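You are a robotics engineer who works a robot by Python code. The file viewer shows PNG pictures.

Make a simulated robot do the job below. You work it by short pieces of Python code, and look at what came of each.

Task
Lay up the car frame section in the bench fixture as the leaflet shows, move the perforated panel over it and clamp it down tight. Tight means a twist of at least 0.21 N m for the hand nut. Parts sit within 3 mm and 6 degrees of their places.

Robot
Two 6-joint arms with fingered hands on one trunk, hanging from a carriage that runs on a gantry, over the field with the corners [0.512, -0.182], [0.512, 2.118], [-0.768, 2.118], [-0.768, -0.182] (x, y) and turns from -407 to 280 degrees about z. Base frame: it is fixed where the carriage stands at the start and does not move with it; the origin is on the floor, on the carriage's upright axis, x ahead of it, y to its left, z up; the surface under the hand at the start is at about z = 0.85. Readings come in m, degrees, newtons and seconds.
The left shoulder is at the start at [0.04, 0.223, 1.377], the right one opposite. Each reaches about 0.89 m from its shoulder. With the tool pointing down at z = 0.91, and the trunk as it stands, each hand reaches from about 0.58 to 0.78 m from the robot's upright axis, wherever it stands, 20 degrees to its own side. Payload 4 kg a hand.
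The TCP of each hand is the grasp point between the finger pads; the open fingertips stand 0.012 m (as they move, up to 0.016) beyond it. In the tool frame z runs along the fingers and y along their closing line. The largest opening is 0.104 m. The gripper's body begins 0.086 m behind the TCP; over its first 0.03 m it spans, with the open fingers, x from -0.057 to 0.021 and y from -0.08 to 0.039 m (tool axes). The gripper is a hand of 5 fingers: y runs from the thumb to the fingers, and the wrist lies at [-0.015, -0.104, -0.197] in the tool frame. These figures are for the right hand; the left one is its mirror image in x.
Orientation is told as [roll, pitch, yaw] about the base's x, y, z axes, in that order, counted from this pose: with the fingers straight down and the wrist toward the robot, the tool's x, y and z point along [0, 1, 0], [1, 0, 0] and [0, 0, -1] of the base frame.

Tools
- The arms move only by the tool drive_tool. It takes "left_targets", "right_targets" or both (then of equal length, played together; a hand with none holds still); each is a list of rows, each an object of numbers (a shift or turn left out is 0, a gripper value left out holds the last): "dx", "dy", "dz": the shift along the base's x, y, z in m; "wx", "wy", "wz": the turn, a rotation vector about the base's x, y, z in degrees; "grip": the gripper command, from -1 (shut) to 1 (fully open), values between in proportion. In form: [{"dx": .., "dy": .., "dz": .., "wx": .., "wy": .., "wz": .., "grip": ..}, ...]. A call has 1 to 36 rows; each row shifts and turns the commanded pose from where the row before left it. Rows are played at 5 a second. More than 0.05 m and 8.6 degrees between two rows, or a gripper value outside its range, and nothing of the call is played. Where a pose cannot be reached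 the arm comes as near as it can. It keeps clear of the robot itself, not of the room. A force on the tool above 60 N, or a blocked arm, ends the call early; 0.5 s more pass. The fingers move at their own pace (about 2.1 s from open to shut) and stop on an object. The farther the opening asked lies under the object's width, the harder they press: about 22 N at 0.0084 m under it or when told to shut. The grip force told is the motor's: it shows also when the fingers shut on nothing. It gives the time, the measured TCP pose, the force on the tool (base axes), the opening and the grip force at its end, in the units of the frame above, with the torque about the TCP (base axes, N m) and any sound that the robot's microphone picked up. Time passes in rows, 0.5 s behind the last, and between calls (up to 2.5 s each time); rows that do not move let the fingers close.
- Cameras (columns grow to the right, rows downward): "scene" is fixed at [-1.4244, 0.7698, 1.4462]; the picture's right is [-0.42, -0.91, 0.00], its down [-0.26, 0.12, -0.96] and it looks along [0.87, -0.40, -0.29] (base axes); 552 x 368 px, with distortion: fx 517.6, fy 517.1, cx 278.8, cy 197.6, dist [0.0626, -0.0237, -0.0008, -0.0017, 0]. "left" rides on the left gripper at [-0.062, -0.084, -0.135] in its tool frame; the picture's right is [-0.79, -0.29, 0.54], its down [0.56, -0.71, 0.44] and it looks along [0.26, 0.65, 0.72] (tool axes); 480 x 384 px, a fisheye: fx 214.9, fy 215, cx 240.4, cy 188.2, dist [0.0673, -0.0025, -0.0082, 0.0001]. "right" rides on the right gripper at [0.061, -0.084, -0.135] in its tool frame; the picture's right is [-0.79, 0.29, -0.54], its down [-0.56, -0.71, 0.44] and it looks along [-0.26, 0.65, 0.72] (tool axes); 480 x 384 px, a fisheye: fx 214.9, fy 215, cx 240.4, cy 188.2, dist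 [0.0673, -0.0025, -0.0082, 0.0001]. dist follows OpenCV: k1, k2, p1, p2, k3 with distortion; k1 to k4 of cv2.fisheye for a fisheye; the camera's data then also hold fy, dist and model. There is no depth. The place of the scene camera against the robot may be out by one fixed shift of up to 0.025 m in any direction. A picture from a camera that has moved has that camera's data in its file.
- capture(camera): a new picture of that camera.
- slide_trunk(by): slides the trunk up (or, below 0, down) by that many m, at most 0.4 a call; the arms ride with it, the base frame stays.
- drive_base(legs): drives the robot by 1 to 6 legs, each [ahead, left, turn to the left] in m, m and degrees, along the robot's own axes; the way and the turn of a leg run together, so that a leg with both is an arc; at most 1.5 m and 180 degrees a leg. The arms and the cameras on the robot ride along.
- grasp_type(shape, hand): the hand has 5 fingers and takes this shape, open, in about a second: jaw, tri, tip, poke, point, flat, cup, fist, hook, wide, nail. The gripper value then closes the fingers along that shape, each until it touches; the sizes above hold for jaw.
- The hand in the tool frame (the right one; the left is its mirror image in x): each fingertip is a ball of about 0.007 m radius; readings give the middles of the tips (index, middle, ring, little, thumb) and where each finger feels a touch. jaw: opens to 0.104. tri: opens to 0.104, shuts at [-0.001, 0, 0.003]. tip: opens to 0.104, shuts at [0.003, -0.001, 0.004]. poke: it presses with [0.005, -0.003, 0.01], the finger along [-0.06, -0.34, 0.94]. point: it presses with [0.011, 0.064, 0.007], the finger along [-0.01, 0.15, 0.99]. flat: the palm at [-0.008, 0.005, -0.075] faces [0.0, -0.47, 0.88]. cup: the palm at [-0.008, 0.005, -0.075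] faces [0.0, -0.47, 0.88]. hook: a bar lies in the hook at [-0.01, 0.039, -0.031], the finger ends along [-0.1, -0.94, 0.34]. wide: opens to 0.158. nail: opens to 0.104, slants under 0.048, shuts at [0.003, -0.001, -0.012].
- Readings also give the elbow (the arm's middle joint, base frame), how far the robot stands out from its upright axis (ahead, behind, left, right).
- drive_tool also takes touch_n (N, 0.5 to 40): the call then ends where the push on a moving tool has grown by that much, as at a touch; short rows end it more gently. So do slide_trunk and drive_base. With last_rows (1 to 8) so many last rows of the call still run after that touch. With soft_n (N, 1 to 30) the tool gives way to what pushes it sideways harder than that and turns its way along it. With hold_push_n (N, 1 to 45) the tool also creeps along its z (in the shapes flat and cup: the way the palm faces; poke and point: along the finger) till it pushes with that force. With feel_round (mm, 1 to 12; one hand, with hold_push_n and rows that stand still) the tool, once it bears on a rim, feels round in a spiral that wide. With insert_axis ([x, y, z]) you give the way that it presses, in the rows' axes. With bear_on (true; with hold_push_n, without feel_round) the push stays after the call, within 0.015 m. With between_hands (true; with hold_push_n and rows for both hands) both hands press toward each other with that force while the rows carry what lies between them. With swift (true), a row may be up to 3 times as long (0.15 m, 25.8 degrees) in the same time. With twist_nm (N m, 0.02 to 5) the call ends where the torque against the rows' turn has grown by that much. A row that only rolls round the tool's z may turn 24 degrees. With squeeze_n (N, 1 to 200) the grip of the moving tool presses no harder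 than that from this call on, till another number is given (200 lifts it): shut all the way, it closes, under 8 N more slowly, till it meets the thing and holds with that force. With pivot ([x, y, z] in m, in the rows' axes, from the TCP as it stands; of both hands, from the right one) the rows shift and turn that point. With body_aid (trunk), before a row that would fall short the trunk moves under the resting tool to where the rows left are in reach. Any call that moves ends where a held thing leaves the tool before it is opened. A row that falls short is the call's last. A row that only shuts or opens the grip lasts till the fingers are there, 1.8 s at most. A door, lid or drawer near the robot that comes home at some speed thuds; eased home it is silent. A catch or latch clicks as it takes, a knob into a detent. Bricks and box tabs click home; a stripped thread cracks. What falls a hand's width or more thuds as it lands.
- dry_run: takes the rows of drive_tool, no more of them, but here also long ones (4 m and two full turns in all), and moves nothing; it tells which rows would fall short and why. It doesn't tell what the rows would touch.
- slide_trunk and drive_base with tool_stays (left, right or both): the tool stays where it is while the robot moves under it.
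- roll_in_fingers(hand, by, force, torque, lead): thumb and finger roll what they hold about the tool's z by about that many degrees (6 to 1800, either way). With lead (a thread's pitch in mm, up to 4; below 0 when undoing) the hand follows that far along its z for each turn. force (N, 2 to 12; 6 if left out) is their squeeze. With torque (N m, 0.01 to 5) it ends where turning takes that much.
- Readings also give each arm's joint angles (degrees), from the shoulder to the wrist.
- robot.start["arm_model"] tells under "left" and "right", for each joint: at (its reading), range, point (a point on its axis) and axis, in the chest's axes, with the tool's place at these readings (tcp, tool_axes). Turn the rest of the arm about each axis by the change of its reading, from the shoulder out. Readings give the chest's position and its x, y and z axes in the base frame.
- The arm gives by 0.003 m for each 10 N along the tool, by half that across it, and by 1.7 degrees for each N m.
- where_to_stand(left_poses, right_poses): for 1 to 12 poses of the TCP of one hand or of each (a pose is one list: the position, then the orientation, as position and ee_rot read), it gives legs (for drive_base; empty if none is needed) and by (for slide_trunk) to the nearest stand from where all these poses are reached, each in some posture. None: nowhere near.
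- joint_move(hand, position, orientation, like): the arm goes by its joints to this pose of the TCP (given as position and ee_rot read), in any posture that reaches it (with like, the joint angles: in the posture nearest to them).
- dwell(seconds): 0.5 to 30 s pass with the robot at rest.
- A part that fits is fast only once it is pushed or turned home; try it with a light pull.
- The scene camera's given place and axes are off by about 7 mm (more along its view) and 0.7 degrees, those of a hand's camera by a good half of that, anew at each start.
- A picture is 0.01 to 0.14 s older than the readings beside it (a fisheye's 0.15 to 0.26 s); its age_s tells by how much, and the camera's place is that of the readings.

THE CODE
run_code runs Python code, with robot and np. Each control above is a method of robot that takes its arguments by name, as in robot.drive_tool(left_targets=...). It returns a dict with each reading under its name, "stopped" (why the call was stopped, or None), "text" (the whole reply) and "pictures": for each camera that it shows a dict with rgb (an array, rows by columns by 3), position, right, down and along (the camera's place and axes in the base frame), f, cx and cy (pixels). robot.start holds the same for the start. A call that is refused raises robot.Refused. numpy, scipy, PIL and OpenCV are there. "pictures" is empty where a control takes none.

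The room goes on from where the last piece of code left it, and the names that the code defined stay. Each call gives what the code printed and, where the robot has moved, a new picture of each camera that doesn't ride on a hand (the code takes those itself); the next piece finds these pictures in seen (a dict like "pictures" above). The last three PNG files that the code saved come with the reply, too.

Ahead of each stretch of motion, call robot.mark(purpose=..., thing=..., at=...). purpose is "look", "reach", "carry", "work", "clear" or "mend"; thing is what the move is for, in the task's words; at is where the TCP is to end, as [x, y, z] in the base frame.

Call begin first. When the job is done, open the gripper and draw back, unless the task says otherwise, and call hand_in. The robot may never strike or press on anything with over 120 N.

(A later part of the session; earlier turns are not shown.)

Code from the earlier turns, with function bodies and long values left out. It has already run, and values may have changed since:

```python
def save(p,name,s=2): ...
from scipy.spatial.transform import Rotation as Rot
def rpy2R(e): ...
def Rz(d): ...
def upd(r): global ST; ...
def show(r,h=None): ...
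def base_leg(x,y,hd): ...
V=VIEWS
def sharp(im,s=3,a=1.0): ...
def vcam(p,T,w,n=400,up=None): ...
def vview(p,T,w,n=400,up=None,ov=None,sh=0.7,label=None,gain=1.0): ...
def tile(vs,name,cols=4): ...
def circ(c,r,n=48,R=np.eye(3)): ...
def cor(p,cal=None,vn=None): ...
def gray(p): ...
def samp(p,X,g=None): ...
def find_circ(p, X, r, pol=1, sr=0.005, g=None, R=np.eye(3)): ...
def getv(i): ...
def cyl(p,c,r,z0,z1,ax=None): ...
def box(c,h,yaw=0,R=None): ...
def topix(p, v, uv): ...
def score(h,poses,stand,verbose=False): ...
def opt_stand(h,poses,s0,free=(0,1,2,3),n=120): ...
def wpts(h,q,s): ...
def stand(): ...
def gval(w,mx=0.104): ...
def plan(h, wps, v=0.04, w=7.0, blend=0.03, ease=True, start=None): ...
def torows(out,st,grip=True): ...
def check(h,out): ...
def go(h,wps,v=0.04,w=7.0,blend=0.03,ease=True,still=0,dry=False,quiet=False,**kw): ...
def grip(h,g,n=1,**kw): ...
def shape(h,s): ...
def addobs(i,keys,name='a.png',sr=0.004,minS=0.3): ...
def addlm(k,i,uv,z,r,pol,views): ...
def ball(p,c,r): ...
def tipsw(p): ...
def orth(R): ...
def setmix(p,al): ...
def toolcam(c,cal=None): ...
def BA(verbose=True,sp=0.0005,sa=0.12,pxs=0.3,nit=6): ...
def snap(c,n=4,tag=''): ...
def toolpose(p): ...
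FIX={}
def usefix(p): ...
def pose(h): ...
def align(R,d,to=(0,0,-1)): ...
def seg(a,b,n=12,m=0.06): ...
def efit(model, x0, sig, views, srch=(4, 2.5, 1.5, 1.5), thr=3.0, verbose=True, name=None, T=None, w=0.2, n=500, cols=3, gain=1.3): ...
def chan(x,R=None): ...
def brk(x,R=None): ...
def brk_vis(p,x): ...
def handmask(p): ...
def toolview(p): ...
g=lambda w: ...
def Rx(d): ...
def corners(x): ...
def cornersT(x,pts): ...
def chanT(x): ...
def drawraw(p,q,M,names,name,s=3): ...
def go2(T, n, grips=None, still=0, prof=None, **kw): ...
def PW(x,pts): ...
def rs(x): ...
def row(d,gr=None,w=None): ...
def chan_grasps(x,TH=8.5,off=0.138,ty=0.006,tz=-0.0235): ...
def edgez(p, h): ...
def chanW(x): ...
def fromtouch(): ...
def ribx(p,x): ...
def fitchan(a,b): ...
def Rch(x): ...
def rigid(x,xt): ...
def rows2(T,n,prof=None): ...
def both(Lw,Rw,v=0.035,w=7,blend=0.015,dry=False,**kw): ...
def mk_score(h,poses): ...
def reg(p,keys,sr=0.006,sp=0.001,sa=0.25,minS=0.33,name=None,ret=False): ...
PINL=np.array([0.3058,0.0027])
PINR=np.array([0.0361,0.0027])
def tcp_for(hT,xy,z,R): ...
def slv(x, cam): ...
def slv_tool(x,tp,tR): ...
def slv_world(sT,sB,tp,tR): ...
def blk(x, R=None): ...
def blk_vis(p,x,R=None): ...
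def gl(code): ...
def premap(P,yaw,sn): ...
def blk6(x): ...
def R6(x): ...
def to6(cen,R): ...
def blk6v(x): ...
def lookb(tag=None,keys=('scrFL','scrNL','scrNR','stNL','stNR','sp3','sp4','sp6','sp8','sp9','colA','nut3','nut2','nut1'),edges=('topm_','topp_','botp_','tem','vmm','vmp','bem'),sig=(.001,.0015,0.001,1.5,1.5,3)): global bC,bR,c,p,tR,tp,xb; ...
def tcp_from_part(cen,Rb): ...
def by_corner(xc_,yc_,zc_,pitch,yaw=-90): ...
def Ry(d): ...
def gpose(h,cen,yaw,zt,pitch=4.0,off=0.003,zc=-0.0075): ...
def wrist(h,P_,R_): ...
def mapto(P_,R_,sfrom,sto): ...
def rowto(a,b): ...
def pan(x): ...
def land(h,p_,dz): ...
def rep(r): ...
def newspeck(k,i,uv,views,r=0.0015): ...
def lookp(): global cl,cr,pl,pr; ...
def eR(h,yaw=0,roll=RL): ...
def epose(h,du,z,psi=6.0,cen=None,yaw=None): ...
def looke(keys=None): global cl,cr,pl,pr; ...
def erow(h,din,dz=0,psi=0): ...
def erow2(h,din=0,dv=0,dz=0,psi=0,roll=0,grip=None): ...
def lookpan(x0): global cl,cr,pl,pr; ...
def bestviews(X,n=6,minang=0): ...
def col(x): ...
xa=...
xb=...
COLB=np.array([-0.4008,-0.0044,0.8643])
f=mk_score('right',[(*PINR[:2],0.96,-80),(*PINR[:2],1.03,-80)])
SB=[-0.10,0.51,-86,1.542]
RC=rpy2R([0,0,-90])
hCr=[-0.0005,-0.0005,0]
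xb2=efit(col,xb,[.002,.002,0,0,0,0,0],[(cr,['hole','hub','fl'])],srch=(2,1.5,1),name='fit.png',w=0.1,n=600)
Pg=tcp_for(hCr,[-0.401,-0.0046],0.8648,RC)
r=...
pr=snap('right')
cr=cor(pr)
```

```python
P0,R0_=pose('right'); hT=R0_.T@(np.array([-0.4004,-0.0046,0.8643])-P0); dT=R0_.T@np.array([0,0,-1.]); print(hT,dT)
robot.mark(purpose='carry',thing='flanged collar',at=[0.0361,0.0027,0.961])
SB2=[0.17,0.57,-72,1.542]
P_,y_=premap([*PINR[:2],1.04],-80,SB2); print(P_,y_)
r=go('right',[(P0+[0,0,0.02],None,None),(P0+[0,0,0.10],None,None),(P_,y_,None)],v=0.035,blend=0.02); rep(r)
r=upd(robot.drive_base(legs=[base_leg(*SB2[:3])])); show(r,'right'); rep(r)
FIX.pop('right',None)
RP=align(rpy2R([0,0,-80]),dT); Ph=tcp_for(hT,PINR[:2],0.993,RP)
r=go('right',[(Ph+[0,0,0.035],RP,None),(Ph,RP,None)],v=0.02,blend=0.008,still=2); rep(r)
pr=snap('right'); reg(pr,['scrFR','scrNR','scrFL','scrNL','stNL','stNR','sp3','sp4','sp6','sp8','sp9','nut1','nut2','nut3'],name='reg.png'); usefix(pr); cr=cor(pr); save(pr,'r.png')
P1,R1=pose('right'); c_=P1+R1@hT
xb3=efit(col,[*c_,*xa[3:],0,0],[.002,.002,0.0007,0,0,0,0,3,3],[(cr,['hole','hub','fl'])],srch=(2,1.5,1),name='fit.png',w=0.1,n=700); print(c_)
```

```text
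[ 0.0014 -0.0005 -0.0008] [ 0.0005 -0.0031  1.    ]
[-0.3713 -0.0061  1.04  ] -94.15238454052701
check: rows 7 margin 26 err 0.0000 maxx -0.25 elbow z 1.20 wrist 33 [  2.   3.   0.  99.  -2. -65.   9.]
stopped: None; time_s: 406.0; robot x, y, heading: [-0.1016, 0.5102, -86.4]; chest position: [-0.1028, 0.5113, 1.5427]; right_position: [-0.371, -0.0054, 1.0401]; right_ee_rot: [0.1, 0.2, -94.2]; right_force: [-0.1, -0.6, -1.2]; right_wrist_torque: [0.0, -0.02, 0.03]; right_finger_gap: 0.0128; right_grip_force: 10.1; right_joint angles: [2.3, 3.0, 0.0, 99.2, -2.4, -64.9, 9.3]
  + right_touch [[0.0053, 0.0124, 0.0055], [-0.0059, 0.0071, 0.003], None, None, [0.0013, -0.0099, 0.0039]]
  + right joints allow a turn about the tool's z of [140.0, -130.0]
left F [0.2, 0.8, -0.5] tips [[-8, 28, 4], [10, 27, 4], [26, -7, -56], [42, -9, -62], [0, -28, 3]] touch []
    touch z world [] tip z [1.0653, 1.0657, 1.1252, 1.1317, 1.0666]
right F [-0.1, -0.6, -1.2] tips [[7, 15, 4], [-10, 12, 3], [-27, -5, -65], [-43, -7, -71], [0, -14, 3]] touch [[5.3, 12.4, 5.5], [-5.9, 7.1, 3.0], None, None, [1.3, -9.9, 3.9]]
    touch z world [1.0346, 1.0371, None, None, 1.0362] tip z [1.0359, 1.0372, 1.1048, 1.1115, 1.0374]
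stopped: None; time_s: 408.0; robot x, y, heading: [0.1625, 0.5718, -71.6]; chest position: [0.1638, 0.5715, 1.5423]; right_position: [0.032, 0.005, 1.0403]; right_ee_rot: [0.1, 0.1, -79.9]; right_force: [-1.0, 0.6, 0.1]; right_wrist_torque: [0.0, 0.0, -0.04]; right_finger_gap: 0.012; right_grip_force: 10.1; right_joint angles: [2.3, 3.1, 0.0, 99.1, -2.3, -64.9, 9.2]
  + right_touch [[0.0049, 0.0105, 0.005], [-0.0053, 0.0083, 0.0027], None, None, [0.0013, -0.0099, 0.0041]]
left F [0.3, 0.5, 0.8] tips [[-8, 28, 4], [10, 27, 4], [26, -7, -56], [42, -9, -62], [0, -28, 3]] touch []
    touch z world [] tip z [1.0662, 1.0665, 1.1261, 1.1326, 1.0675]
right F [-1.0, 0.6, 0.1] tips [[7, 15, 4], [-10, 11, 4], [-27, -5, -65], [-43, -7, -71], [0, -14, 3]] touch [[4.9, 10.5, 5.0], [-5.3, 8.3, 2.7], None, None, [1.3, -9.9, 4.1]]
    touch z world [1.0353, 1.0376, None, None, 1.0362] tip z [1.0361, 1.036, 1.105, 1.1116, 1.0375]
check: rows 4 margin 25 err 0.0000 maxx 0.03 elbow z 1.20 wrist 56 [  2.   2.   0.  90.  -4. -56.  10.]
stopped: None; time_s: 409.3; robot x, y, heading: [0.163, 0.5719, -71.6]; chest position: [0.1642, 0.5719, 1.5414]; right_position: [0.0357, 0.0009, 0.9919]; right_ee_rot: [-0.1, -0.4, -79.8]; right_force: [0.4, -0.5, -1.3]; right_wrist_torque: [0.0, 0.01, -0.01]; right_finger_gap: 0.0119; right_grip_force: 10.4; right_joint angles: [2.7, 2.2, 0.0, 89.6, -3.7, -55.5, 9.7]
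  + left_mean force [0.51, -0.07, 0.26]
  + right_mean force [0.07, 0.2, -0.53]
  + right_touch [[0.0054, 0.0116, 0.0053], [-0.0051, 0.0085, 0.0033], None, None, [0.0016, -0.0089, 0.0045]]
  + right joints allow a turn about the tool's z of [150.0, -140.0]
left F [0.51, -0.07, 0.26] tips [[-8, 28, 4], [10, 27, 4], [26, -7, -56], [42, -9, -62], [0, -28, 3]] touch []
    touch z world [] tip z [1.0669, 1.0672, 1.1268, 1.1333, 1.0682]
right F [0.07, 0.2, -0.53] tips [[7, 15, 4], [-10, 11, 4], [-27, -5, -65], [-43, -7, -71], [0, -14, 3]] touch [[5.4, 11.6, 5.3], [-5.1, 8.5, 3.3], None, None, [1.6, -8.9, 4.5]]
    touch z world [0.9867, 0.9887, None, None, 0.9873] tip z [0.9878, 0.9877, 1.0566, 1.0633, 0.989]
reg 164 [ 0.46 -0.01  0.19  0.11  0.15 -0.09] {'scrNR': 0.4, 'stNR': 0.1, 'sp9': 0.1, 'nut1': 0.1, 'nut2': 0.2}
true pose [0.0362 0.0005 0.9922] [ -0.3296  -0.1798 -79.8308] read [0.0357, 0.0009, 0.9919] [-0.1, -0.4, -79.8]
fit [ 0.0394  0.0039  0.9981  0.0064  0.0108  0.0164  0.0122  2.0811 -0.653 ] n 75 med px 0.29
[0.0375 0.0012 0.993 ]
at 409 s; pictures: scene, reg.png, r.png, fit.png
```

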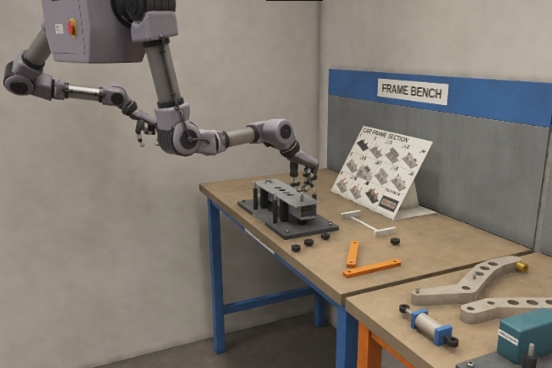

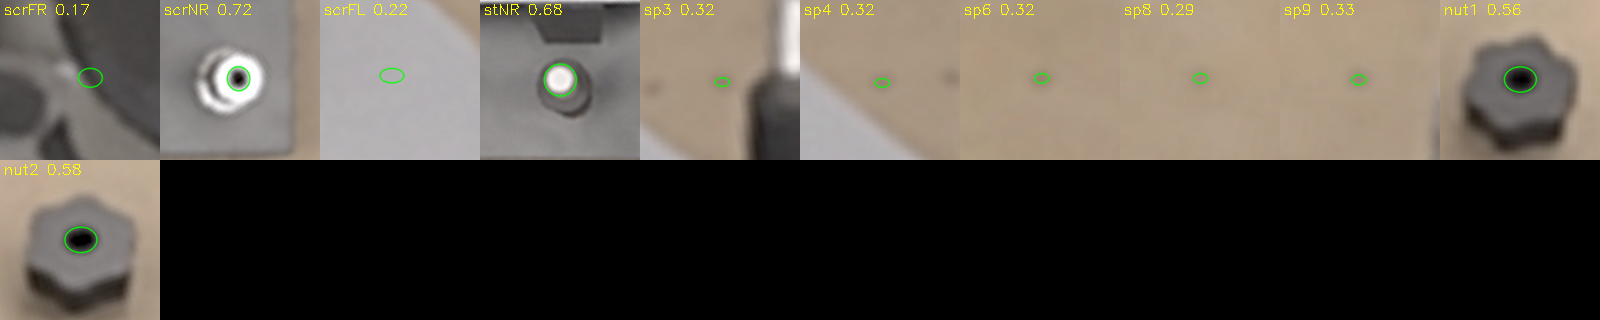

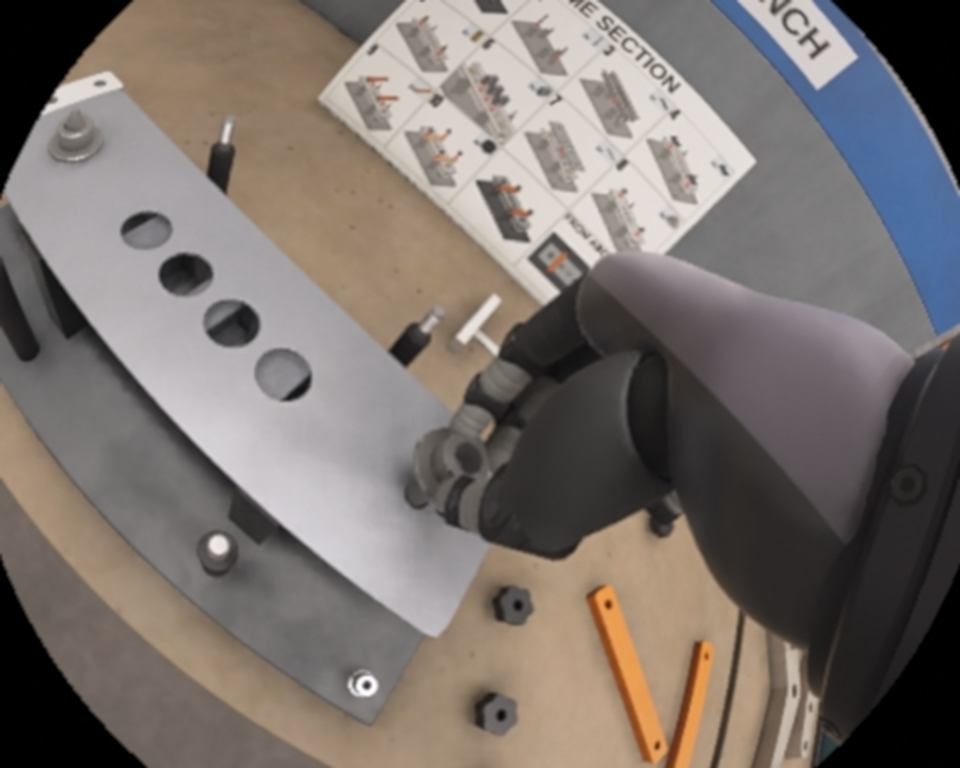

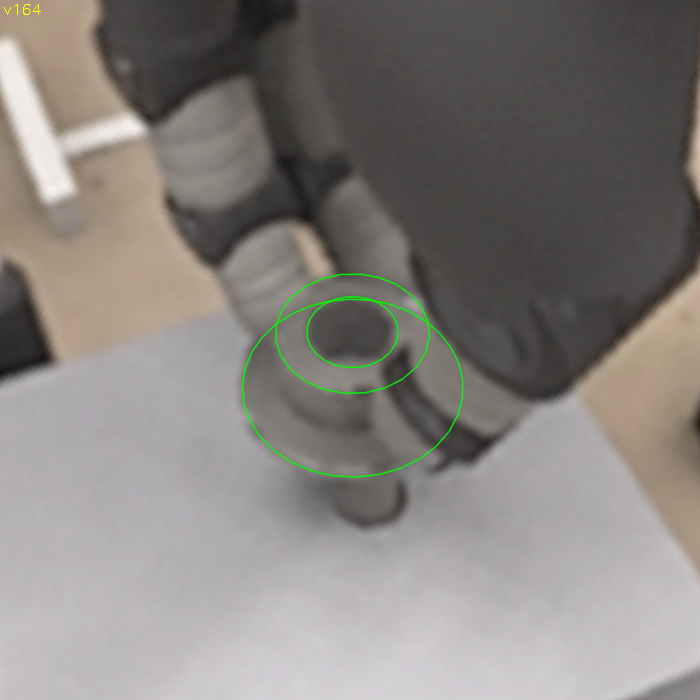

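```python
Pd=P1+[-0.0019,0.0023,0]
r=go('right',[([Pd[0],Pd[1],P1[2]-0.004],None,None),([Pd[0],Pd[1],0.957],None,None)],v=0.005,blend=0.002,touch_n=5); rep(r)
```

```text
check: rows 9 margin 25 err 0.0000 maxx 0.03 elbow z 1.20 wrist 49 [  3.   2.   0.  83.  -4. -49.  10.]
stopped: stopped in row 9 (right hand): the force on the tool changed by as much as was asked; the commanded pose now lies on the row's line, as far along as the tool got; time_s: 411.8; robot x, y, heading: [0.163, 0.5719, -71.6]; chest position: [0.1642, 0.5717, 1.5413]; right_position: [0.0342, 0.0046, 0.9609]; right_ee_rot: [-0.1, -0.4, -79.8]; right_force: [0.0, 0.4, 0.9]; right_wrist_torque: [-0.03, 0.02, 0.01]; right_finger_gap: 0.0113; right_grip_force: 10.1; right_joint angles: [2.5, 2.3, 0.0, 83.8, -3.9, -49.5, 10.2]
  + right_touch [[0.0043, 0.013, 0.0062], [-0.0066, 0.0087, 0.0025], None, None, [0.0006, -0.009, 0.0051]]
  + right joints allow a turn about the tool's z of [130.0, -120.0]
  + stopped in row 9 (right hand) the force on the tool changed by as much as was asked; the commanded pose now lies on the row's line, as far along as the tool got
left F [-0.6, -0.4, -0.8] tips [[-8, 28, 4], [10, 27, 4], [26, -7, -56], [42, -9, -62], [0, -28, 3]] touch []
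    touch z world [] tip z [1.067, 1.0673, 1.1269, 1.1334, 1.0683]
right F [0.0, 0.4, 0.9] tips [[7, 15, 4], [-10, 11, 4], [-27, -5, -65], [-43, -7, -71], [-1, -14, 3]] touch [[4.3, 13.0, 6.2], [-6.6, 8.7, 2.5], None, None, [0.6, -9.0, 5.1]]
    touch z world [0.9548, 0.9585, None, None, 0.9557] tip z [0.9568, 0.9567, 1.0256, 1.0323, 0.9579]
at 412 s; pictures: scene
```

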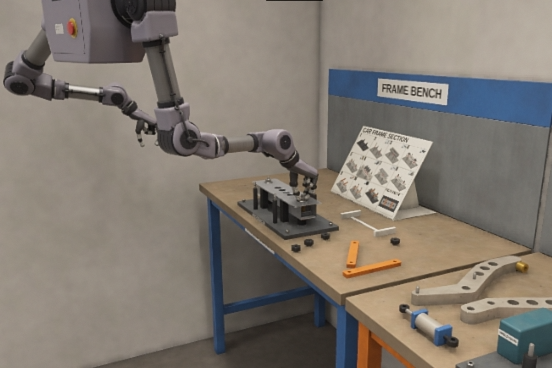

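```python
robot.mark(purpose='clear',thing='flanged collar',at=[0.02,0.0,1.07])
grip('right',gval(0.04),n=1)
FIX.pop('right',None); P0,R0_=pose('right')
r=go('right',[(P0+[0,0,0.05],None,None),(P0+[-0.01,0,0.11],-78,None)],v=0.035,blend=0.015,still=2)
pr=snap('right'); reg(pr,['scrFR','scrNR','scrFL','scrNL','stNL','stNR','sp3','sp4','sp6','sp8','sp9','nut1','nut2','nut3']); cr=cor(pr); save(pr,'r.png')
xa=[0.1536,-0.1225,0.8643,0.0064,0.011,0.017,0.012]
ts=[]
for P in(PINL,PINR):
    M=col([*P[:2],0.9605,*xa[3:]]); ts.append(vview(cr,[*P[:2],0.955],0.07,500,ov=list(M.values()))); ts.append(vview(cr,[*P[:2],0.955],0.07,500))
tile(ts,'cols.png',4)
ts=[vview(cor(V[i]),T,0.22,700,up=[0,0,1],gain=1.2) for i,T in((15,[-0.24,-0.022,0.856]),(15,[-0.349,-0.013,0.856]),(163,[-0.24,-0.022,0.856]),(69,[-0.24,-0.022,0.856]),(157,[-0.3,-0.013,0.856]),(164,[-0.24,-0.022,0.856]))]
tile(ts,'bars.png',3)
```

```text
stopped: None; time_s: 413.4; robot x, y, heading: [0.163, 0.5719, -71.6]; chest position: [0.1642, 0.5718, 1.5414]; right_position: [0.0339, 0.0049, 0.9604]; right_ee_rot: [-0.1, -0.3, -79.8]; right_force: [0.5, -1.0, -0.5]; right_wrist_torque: [0.0, -0.02, 0.0]; right_finger_gap: 0.0388; right_grip_force: 0.0; right_joint angles: [2.6, 2.3, 0.0, 83.8, -3.9, -49.5, 10.2]
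  + left_mean force [-0.04, 0.04, 0.03]
  + right_mean force [0.17, -0.02, 0.36]
  + right joints allow a turn about the tool's z of [130.0, -120.0]
tips [[0.0082, 0.0279, 0.004], [-0.0099, 0.0271, 0.0033], [-0.0261, -0.0073, -0.0561], [-0.0422, -0.0097, -0.0623], [0.0001, -0.0289, 0.0028]]
check: rows 5 margin 25 err 0.0000 maxx 0.03 elbow z 1.20 wrist 52 [  2.   6.   0. 105.   1. -70.   8.]
stopped: None; time_s: 414.9; robot x, y, heading: [0.163, 0.5719, -71.6]; chest position: [0.1642, 0.5718, 1.5414]; right_position: [0.0223, 0.0042, 1.0693]; right_ee_rot: [0.1, -0.3, -78.0]; right_force: [-0.3, 0.4, 0.2]; right_wrist_torque: [0.02, -0.01, 0.02]; right_finger_gap: 0.039; right_grip_force: 0.0; right_joint angles: [2.3, 5.8, 0.0, 104.4, 1.1, -69.8, 8.0]
  + left_mean force [0.27, -0.15, -0.43]
  + right_mean force [-0.07, 0.41, -0.1]
  + right joints allow a turn about the tool's z of [120.0, -110.0]
reg 165 [ 0.86  0.35 -0.2  -0.24  0.06 -0.03] {'scrNR': 0.1, 'scrFL': 0.8, 'stNL': 0.5, 'stNR': 0.3, 'nut1': 0.0, 'nut2': 0.0}
at 415 s; pictures: scene, r.png, cols.png
```

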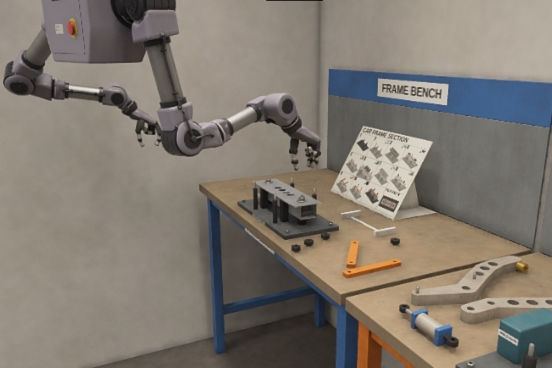

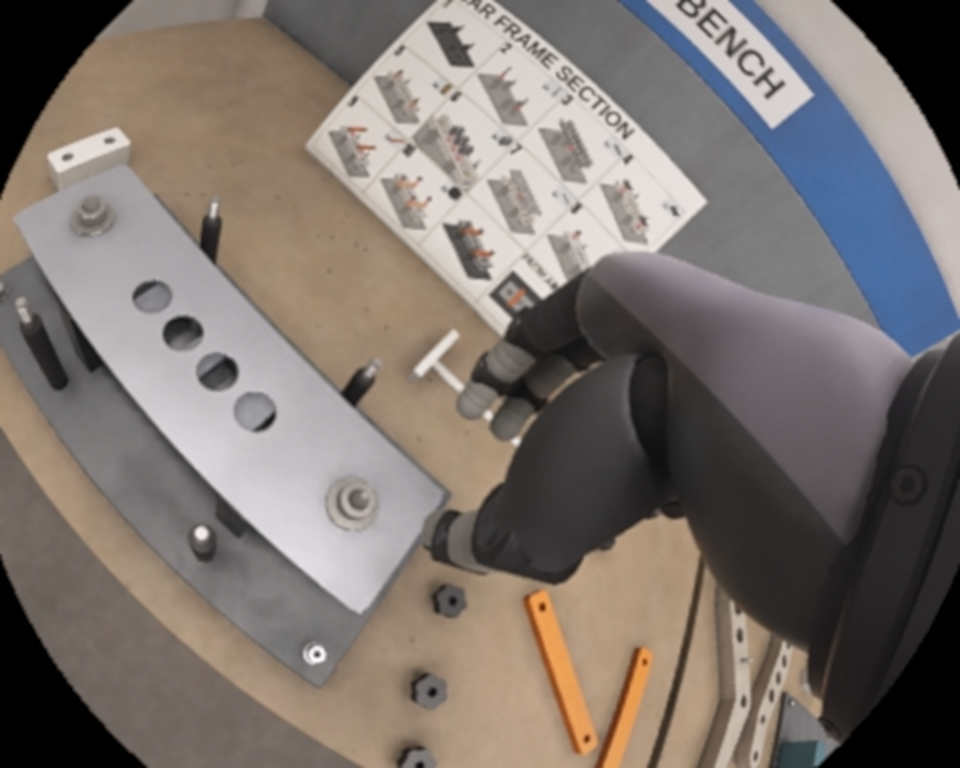

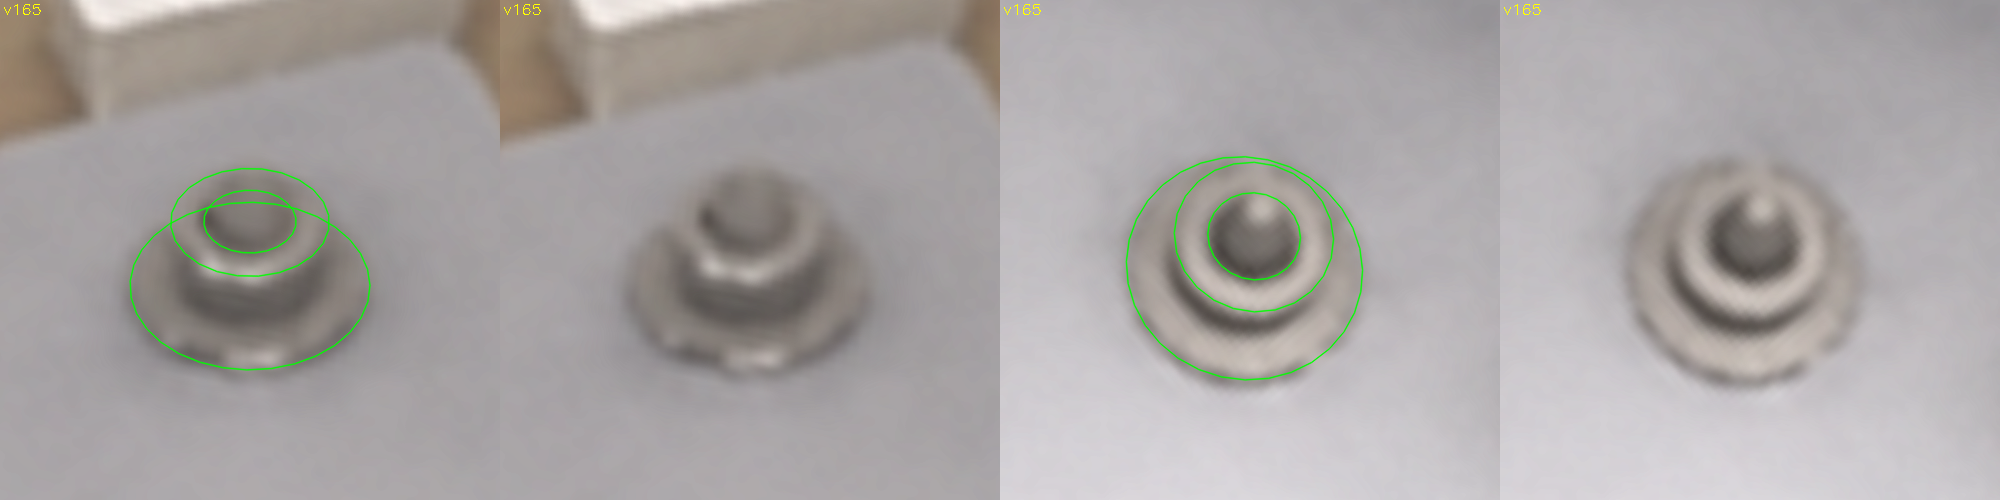

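```python
ts=[vview(cor(V[i]),T,0.22,700,up=[0,0,1],gain=1.2) for i,T in((15,[-0.24,-0.022,0.856]),(15,[-0.349,-0.013,0.856]),(163,[-0.24,-0.022,0.856]),(69,[-0.24,-0.022,0.856]),(157,[-0.3,-0.013,0.856]),(164,[-0.24,-0.022,0.856]))]
tile(ts,'bars2.png',3)
ts=[vview(cor(V[i]),T,0.05,500,up=[0,0,1],gain=1.2) for i,T in((159,[0.0866,-0.0726,0.958]),(158,[0.0866,-0.0726,0.958]),(160,[0.2559,0.078,0.958]),(153,[0.2559,0.078,0.958]),(154,[0.0866,0.078,0.958]),(164,[0.0866,-0.0726,0.958]))]
tile(ts,'studs.png',3)
```

```text
at 415 s; pictures: studs.png
```

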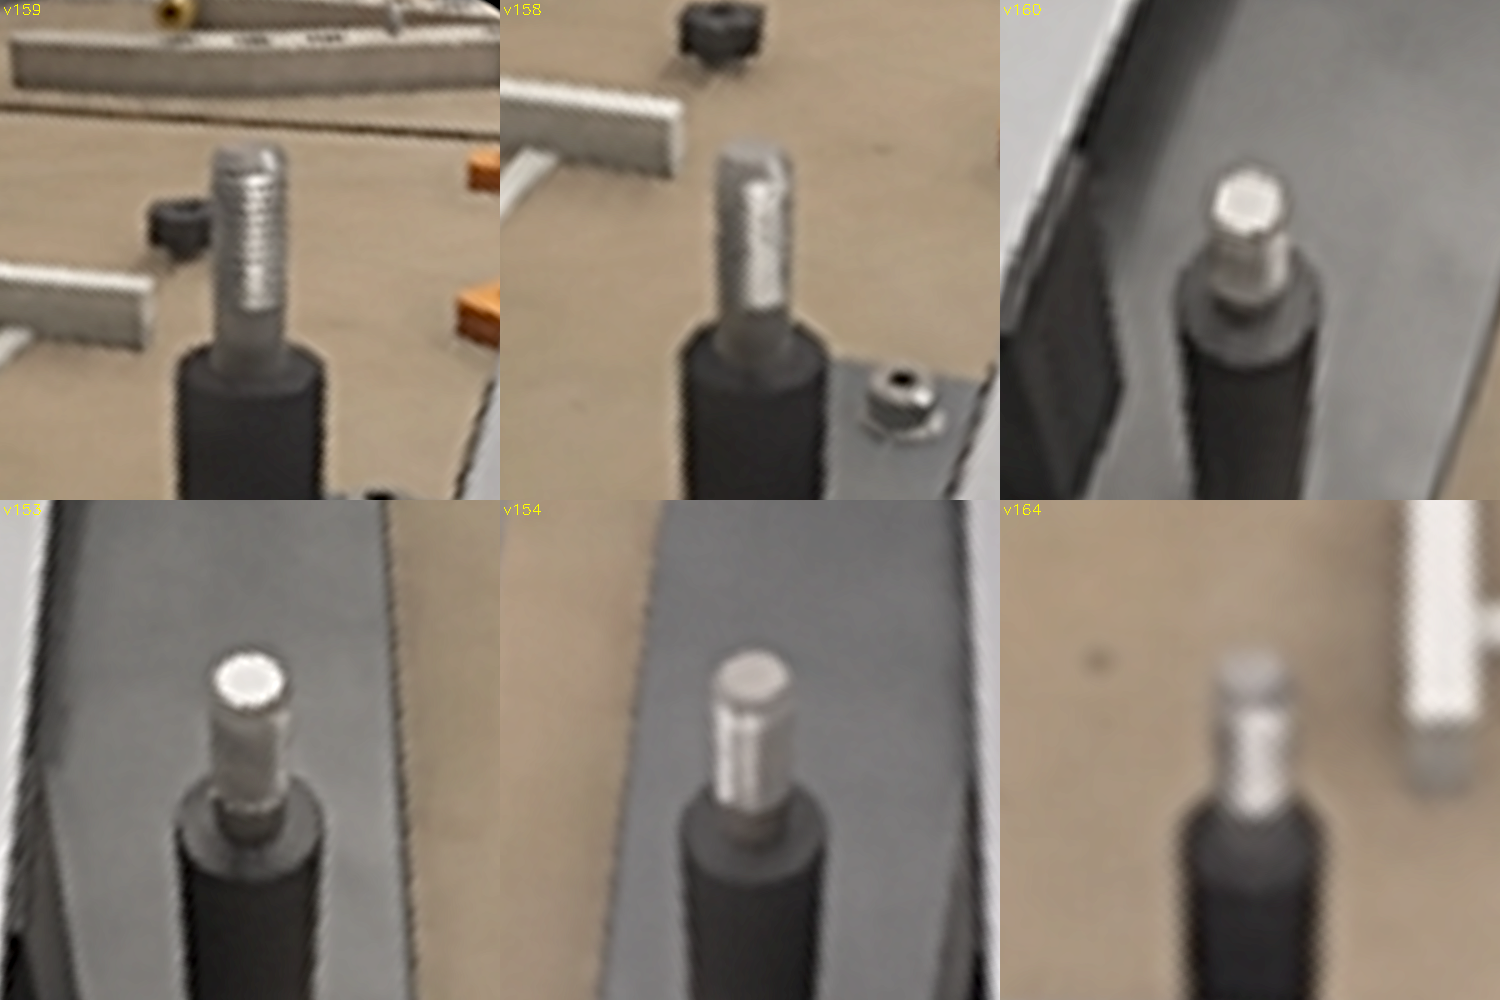

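```python
def bar(x):
    # cx,cy,ztop,yaw(of long axis),roll,pitch,L,W,rh,sp
    R=Rz(x[3])@Rot.from_euler('xy',[x[4],x[5]],degrees=True).as_matrix(); c0=np.array(x[:3]); L,Wd,rh,sp=x[6:10] if len(x)>6 else BD; P=lambda a,b,c=0:c0+R@np.array([a,b,c]); M={}
    for s,n in((1,'p'),(-1,'m')):
        M['S'+n]=seg(P(-L/2,s*Wd/2),P(L/2,s*Wd/2),30,0.04); M['E'+n]=seg(P(s*L/2,-Wd/2),P(s*L/2,Wd/2),6,0.2); M['h'+n]=circ(P(s*sp/2,0),rh,16,R)
        M['B'+n]=seg(P(-L/2,s*Wd/2,-0.012),P(L/2,s*Wd/2,-0.012),30,0.04)
    return M
BD=[0.18,0.024,0.0045,0.15]
xA=efit(bar,[-0.2393,-0.0219,0.862,143.1,0,0,*BD],[.002,.002,.002,1,0,0,.004,.002,.001,.001],[(cor(V[i]),['Sp','Sm','hp','hm','Em']) for i in(162,163)]+[(cor(V[i]),['hp','hm']) for i in(15,157,164,165,108)],srch=(2.5,1.5,1),name='fit.png',w=0.2,n=450,cols=4)
xB=efit(bar,[-0.3494,-0.0125,0.862,91.4,0,0,*BD],[.002,.002,.002,1,0,0,.004,.002,.001,.001],[(cor(V[i]),['Sp','Sm','hp','hm','Em','Ep']) for i in(162,163)]+[(cor(V[i]),['hp','hm']) for i in(15,157,164,165,108)],srch=(2.5,1.5,1),name='fit2.png',w=0.2,n=450,cols=4)
ts=[vview(cor(V[i]),T,0.22,600,up=[0,0,1],gain=1.2) for i,T in((15,[-0.24,-0.022,0.856]),(15,[-0.349,-0.013,0.856]),(69,[-0.24,-0.022,0.856]),(157,[-0.3,-0.013,0.856]))]
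tile(ts,'bars2.png',2)
```

```text
fit [ -0.2394  -0.0218   0.8617 143.1003   0.       0.       0.1802   0.0239   0.0044   0.1503] n 353 med px 0.10
fit [-0.3494 -0.0125  0.8618 91.391   0.      0.      0.1801  0.024   0.0046  0.1503] n 331 med px 0.10
at 415 s; pictures: fit.png, fit2.png, bars2.png
```

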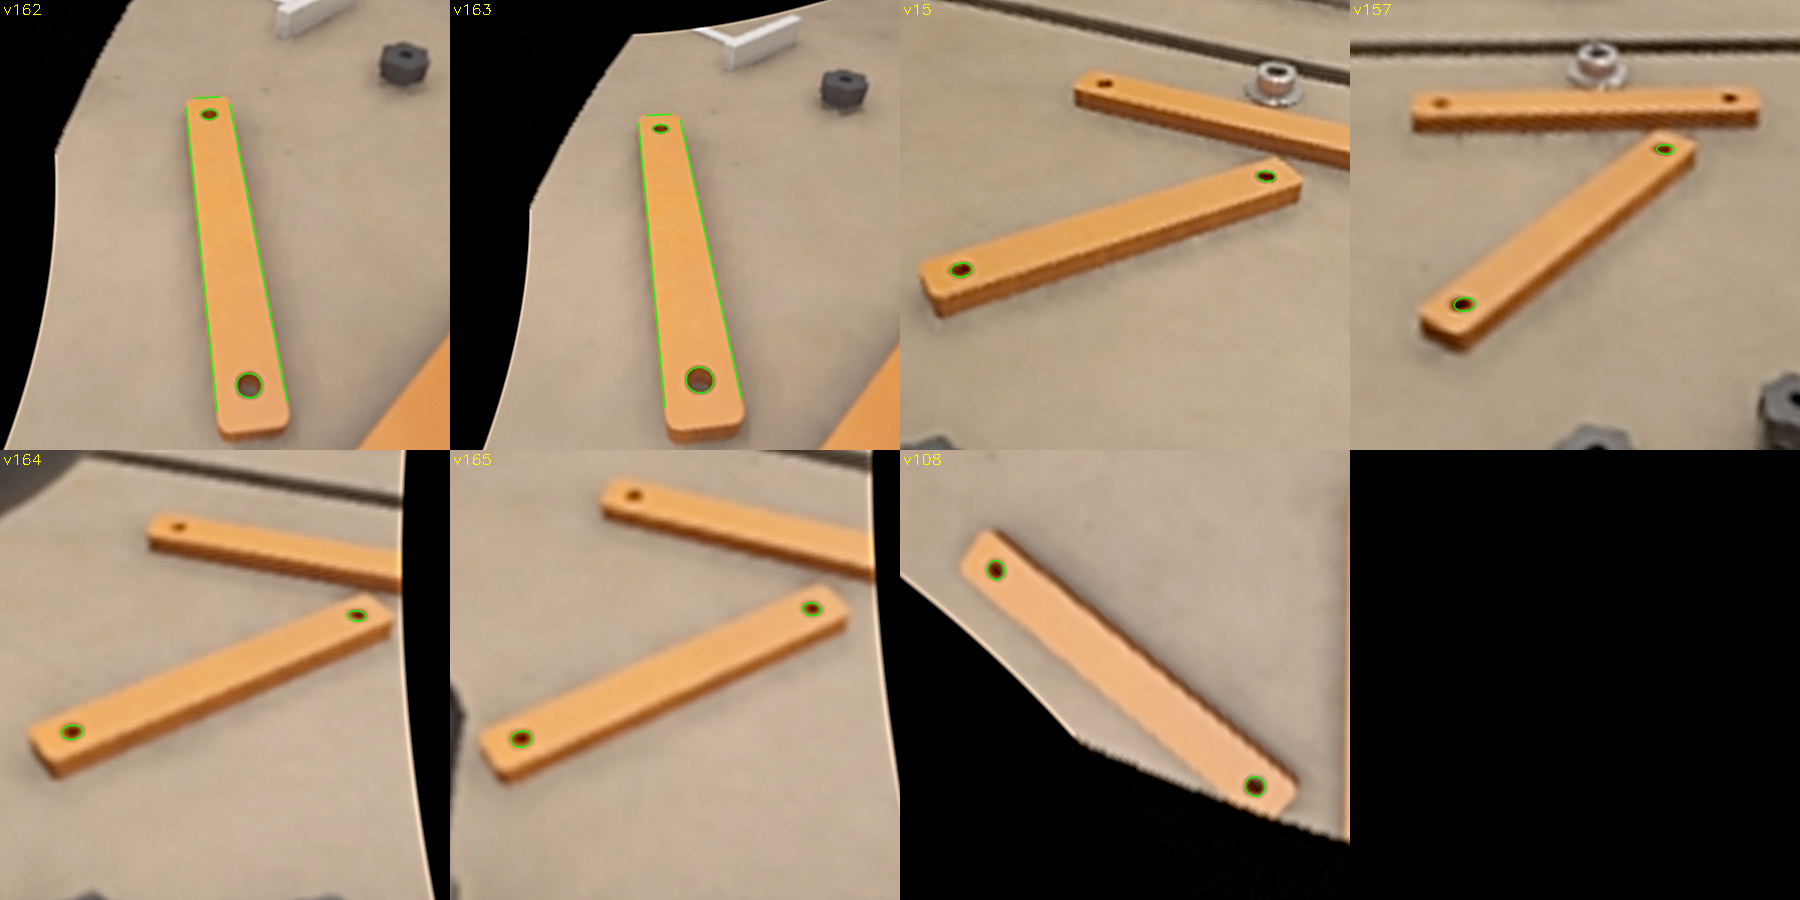

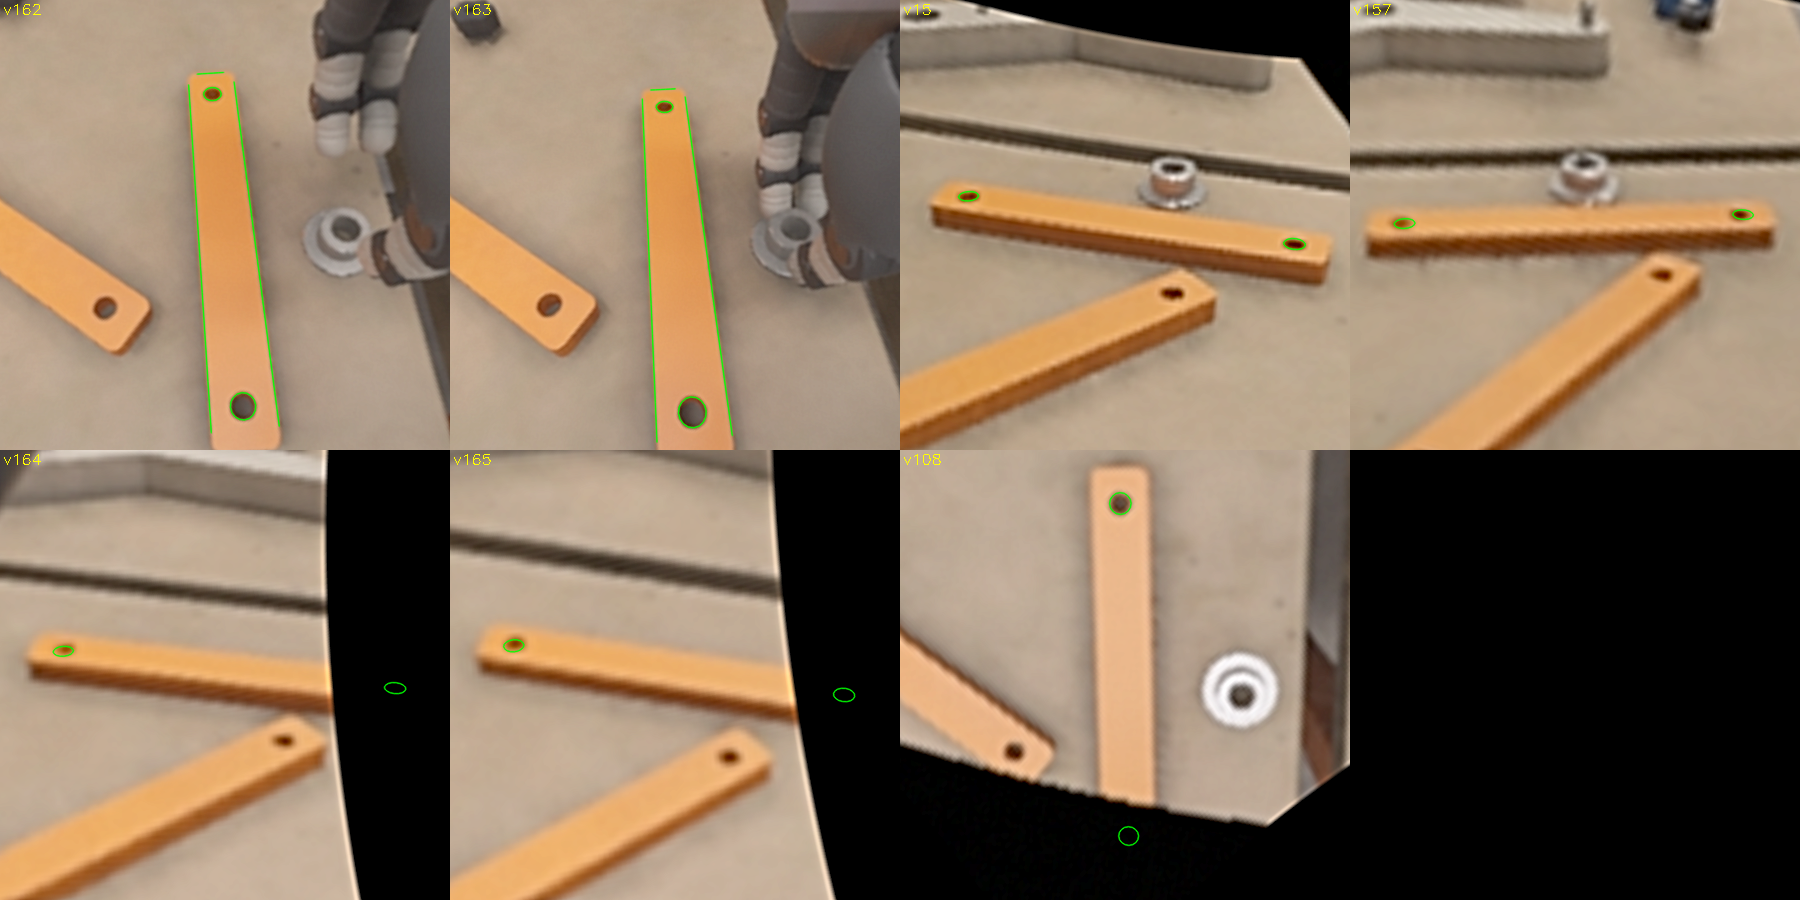

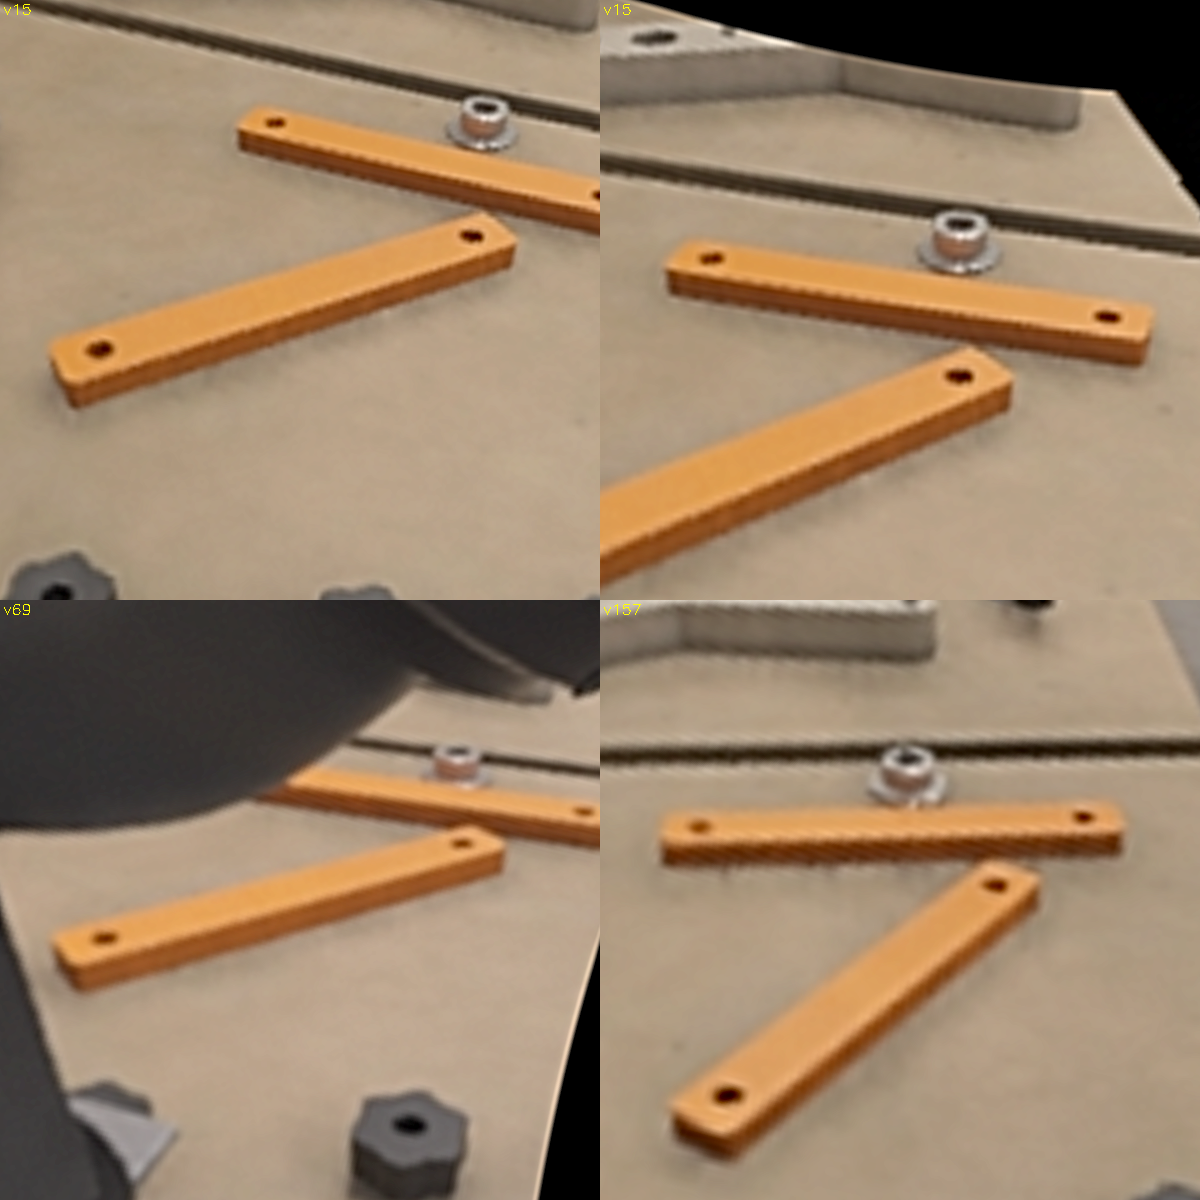

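```python
BARA=np.array([-0.2394,-0.0218,0.862]); BARB=np.array([-0.3494,-0.0125,0.862])
s1=opt_stand('left',[(*BARA[:2],0.863,-126.9),(*BARA[:2],1.04,-126.9)],[-0.35,0.55,-100,1.5],free=(0,1,2))
s2=opt_stand('left',[(0.2559,0.0027,0.96,-180),(0.2559,0.0027,1.04,-180)],[0.38,0.6,-140,1.5],free=(0,1,2))
s3=opt_stand('left',[(*BARB[:2],0.863,-178.6),(*BARB[:2],1.04,-178.6)],[-0.2,0.58,-140,1.5],free=(0,1,2))
for z in(1.5414,1.50):
  for P,yw,s in((BARA,-126.9,[-0.38,0.54,-100,z]),(BARB,-178.6,[-0.22,0.54,-135,z])):
    mk_score('left',[(*P[:2],0.863,yw),(*P[:2],1.04,yw)])(np.array(s),True)
  mk_score('left',[(0.2559,0.0027,0.96,-180),(0.2559,0.0027,1.04,-180)])(np.array([0.385,0.555,-135,z]),True)
```

```text
stand [ -0.5145   0.5474 -98.6695   1.5   ]
(np.float64(-0.2394), np.float64(-0.0218), 0.863, -126.9) 38.8 [ 16.  16.   0.  59.  44. -49. -50.] elbow [-0.23  0.34  1.19]
(np.float64(-0.2394), np.float64(-0.0218), 1.04, -126.9) 41.1 [ 10.  24.   0.  97.  40. -72. -26.] elbow [-0.17  0.37  1.2 ]
stand [   0.5       0.6203 -145.4748    1.5   ]
(0.2559, 0.0027, 0.96, -180) 43.3 [ 19.  20.   0.  72.  45. -64. -46.] elbow [0.55 0.24 1.2 ]
(0.2559, 0.0027, 1.04, -180) 40.9 [ 18.  24.   0.  86.  45. -74. -36.] elbow [0.57 0.23 1.21]
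stand [  -0.1527    0.5751 -142.7574    1.5   ]
(np.float64(-0.3494), np.float64(-0.0125), 0.863, -178.6) 39.2 [ 16.  16.   0.  59.  48. -53. -58.] elbow [-0.09  0.22  1.19]
(np.float64(-0.3494), np.float64(-0.0125), 1.04, -178.6) 40.2 [ 10.  25.   0.  97.  45. -75. -33.] elbow [-0.03  0.21  1.2 ]
(np.float64(-0.2394), np.float64(-0.0218), 0.863, -126.9) 20.8 [ 18.   2.   0.  51.  29. -39. -45.] elbow [-0.18  0.33  1.22]
(np.float64(-0.2394), np.float64(-0.0218), 1.04, -126.9) 21.3 [ 10.   2.   0.  94.  19. -71. -27.] elbow [-0.17  0.37  1.21]
(np.float64(-0.3494), np.float64(-0.0125), 0.863, -178.6) 34.7 [ 15.  12.   0.  56.  48. -52. -69.] elbow [-0.12  0.22  1.22]
(np.float64(-0.3494), np.float64(-0.0125), 1.04, -178.6) 39.9 [  5.  18.   0.  98.  43. -75. -41.] elbow [-0.06  0.24  1.22]
(0.2559, 0.0027, 0.96, -180) 37.9 [  7.  15.   0.  83.  43. -66. -53.] elbow [0.53 0.26 1.22]
(0.2559, 0.0027, 1.04, -180) 39.4 [  6.  18.   0.  98.  44. -76. -43.] elbow [0.55 0.25 1.22]
(np.float64(-0.2394), np.float64(-0.0218), 0.863, -126.9) 20.7 [ 14.   2.   0.  65.  24. -47. -38.] elbow [-0.18  0.35  1.17]
(np.float64(-0.2394), np.float64(-0.0218), 1.04, -126.9) 21.6 [ 11.   2.   0. 100.  18. -78. -25.] elbow [-0.17  0.36  1.17]
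(np.float64(-0.3494), np.float64(-0.0125), 0.863, -178.6) 35.8 [ 10.  13.   0.  69.  45. -58. -60.] elbow [-0.1   0.24  1.18]
(np.float64(-0.3494), np.float64(-0.0125), 1.04, -178.6) 35.1 [  6.  20.   0. 105.  44. -80. -36.] elbow [-0.05  0.22  1.18]
(0.2559, 0.0027, 0.96, -180) 39.6 [  6.  17.   0.  91.  43. -71. -47.] elbow [0.54 0.25 1.18]
(0.2559, 0.0027, 1.04, -180) 34.7 [  6.  21.   0. 104.  45. -80. -38.] elbow [0.55 0.24 1.18]
at 415 s; pictures: none, as the robot has not moved
```

```python
T=[-0.8,-0.02,0.92]; print(bestviews(T,12))
hz=lambda z:np.array([[-0.55,0.05,z],[-1.0,0.05,z]])
ts=[vview(cor(V[i]),T,0.7,600,up=[0,0,1],gain=1.2,ov=[np.array([[-0.76,0.05,1.05],[-0.76,0.05,0.85]])]) for i in(157,161,160,165)]
tile(ts,'nb.png',2)
```

```text
[(0.763, 5), (0.85, 71), (0.931, 84), (0.935, 80), (0.943, 83), (0.948, 79), (0.998, 106), (1.025, 105), (1.033, 104), (1.071, 101), (1.079, 100), (1.118, 97)]
at 415 s; pictures: nb.png
```

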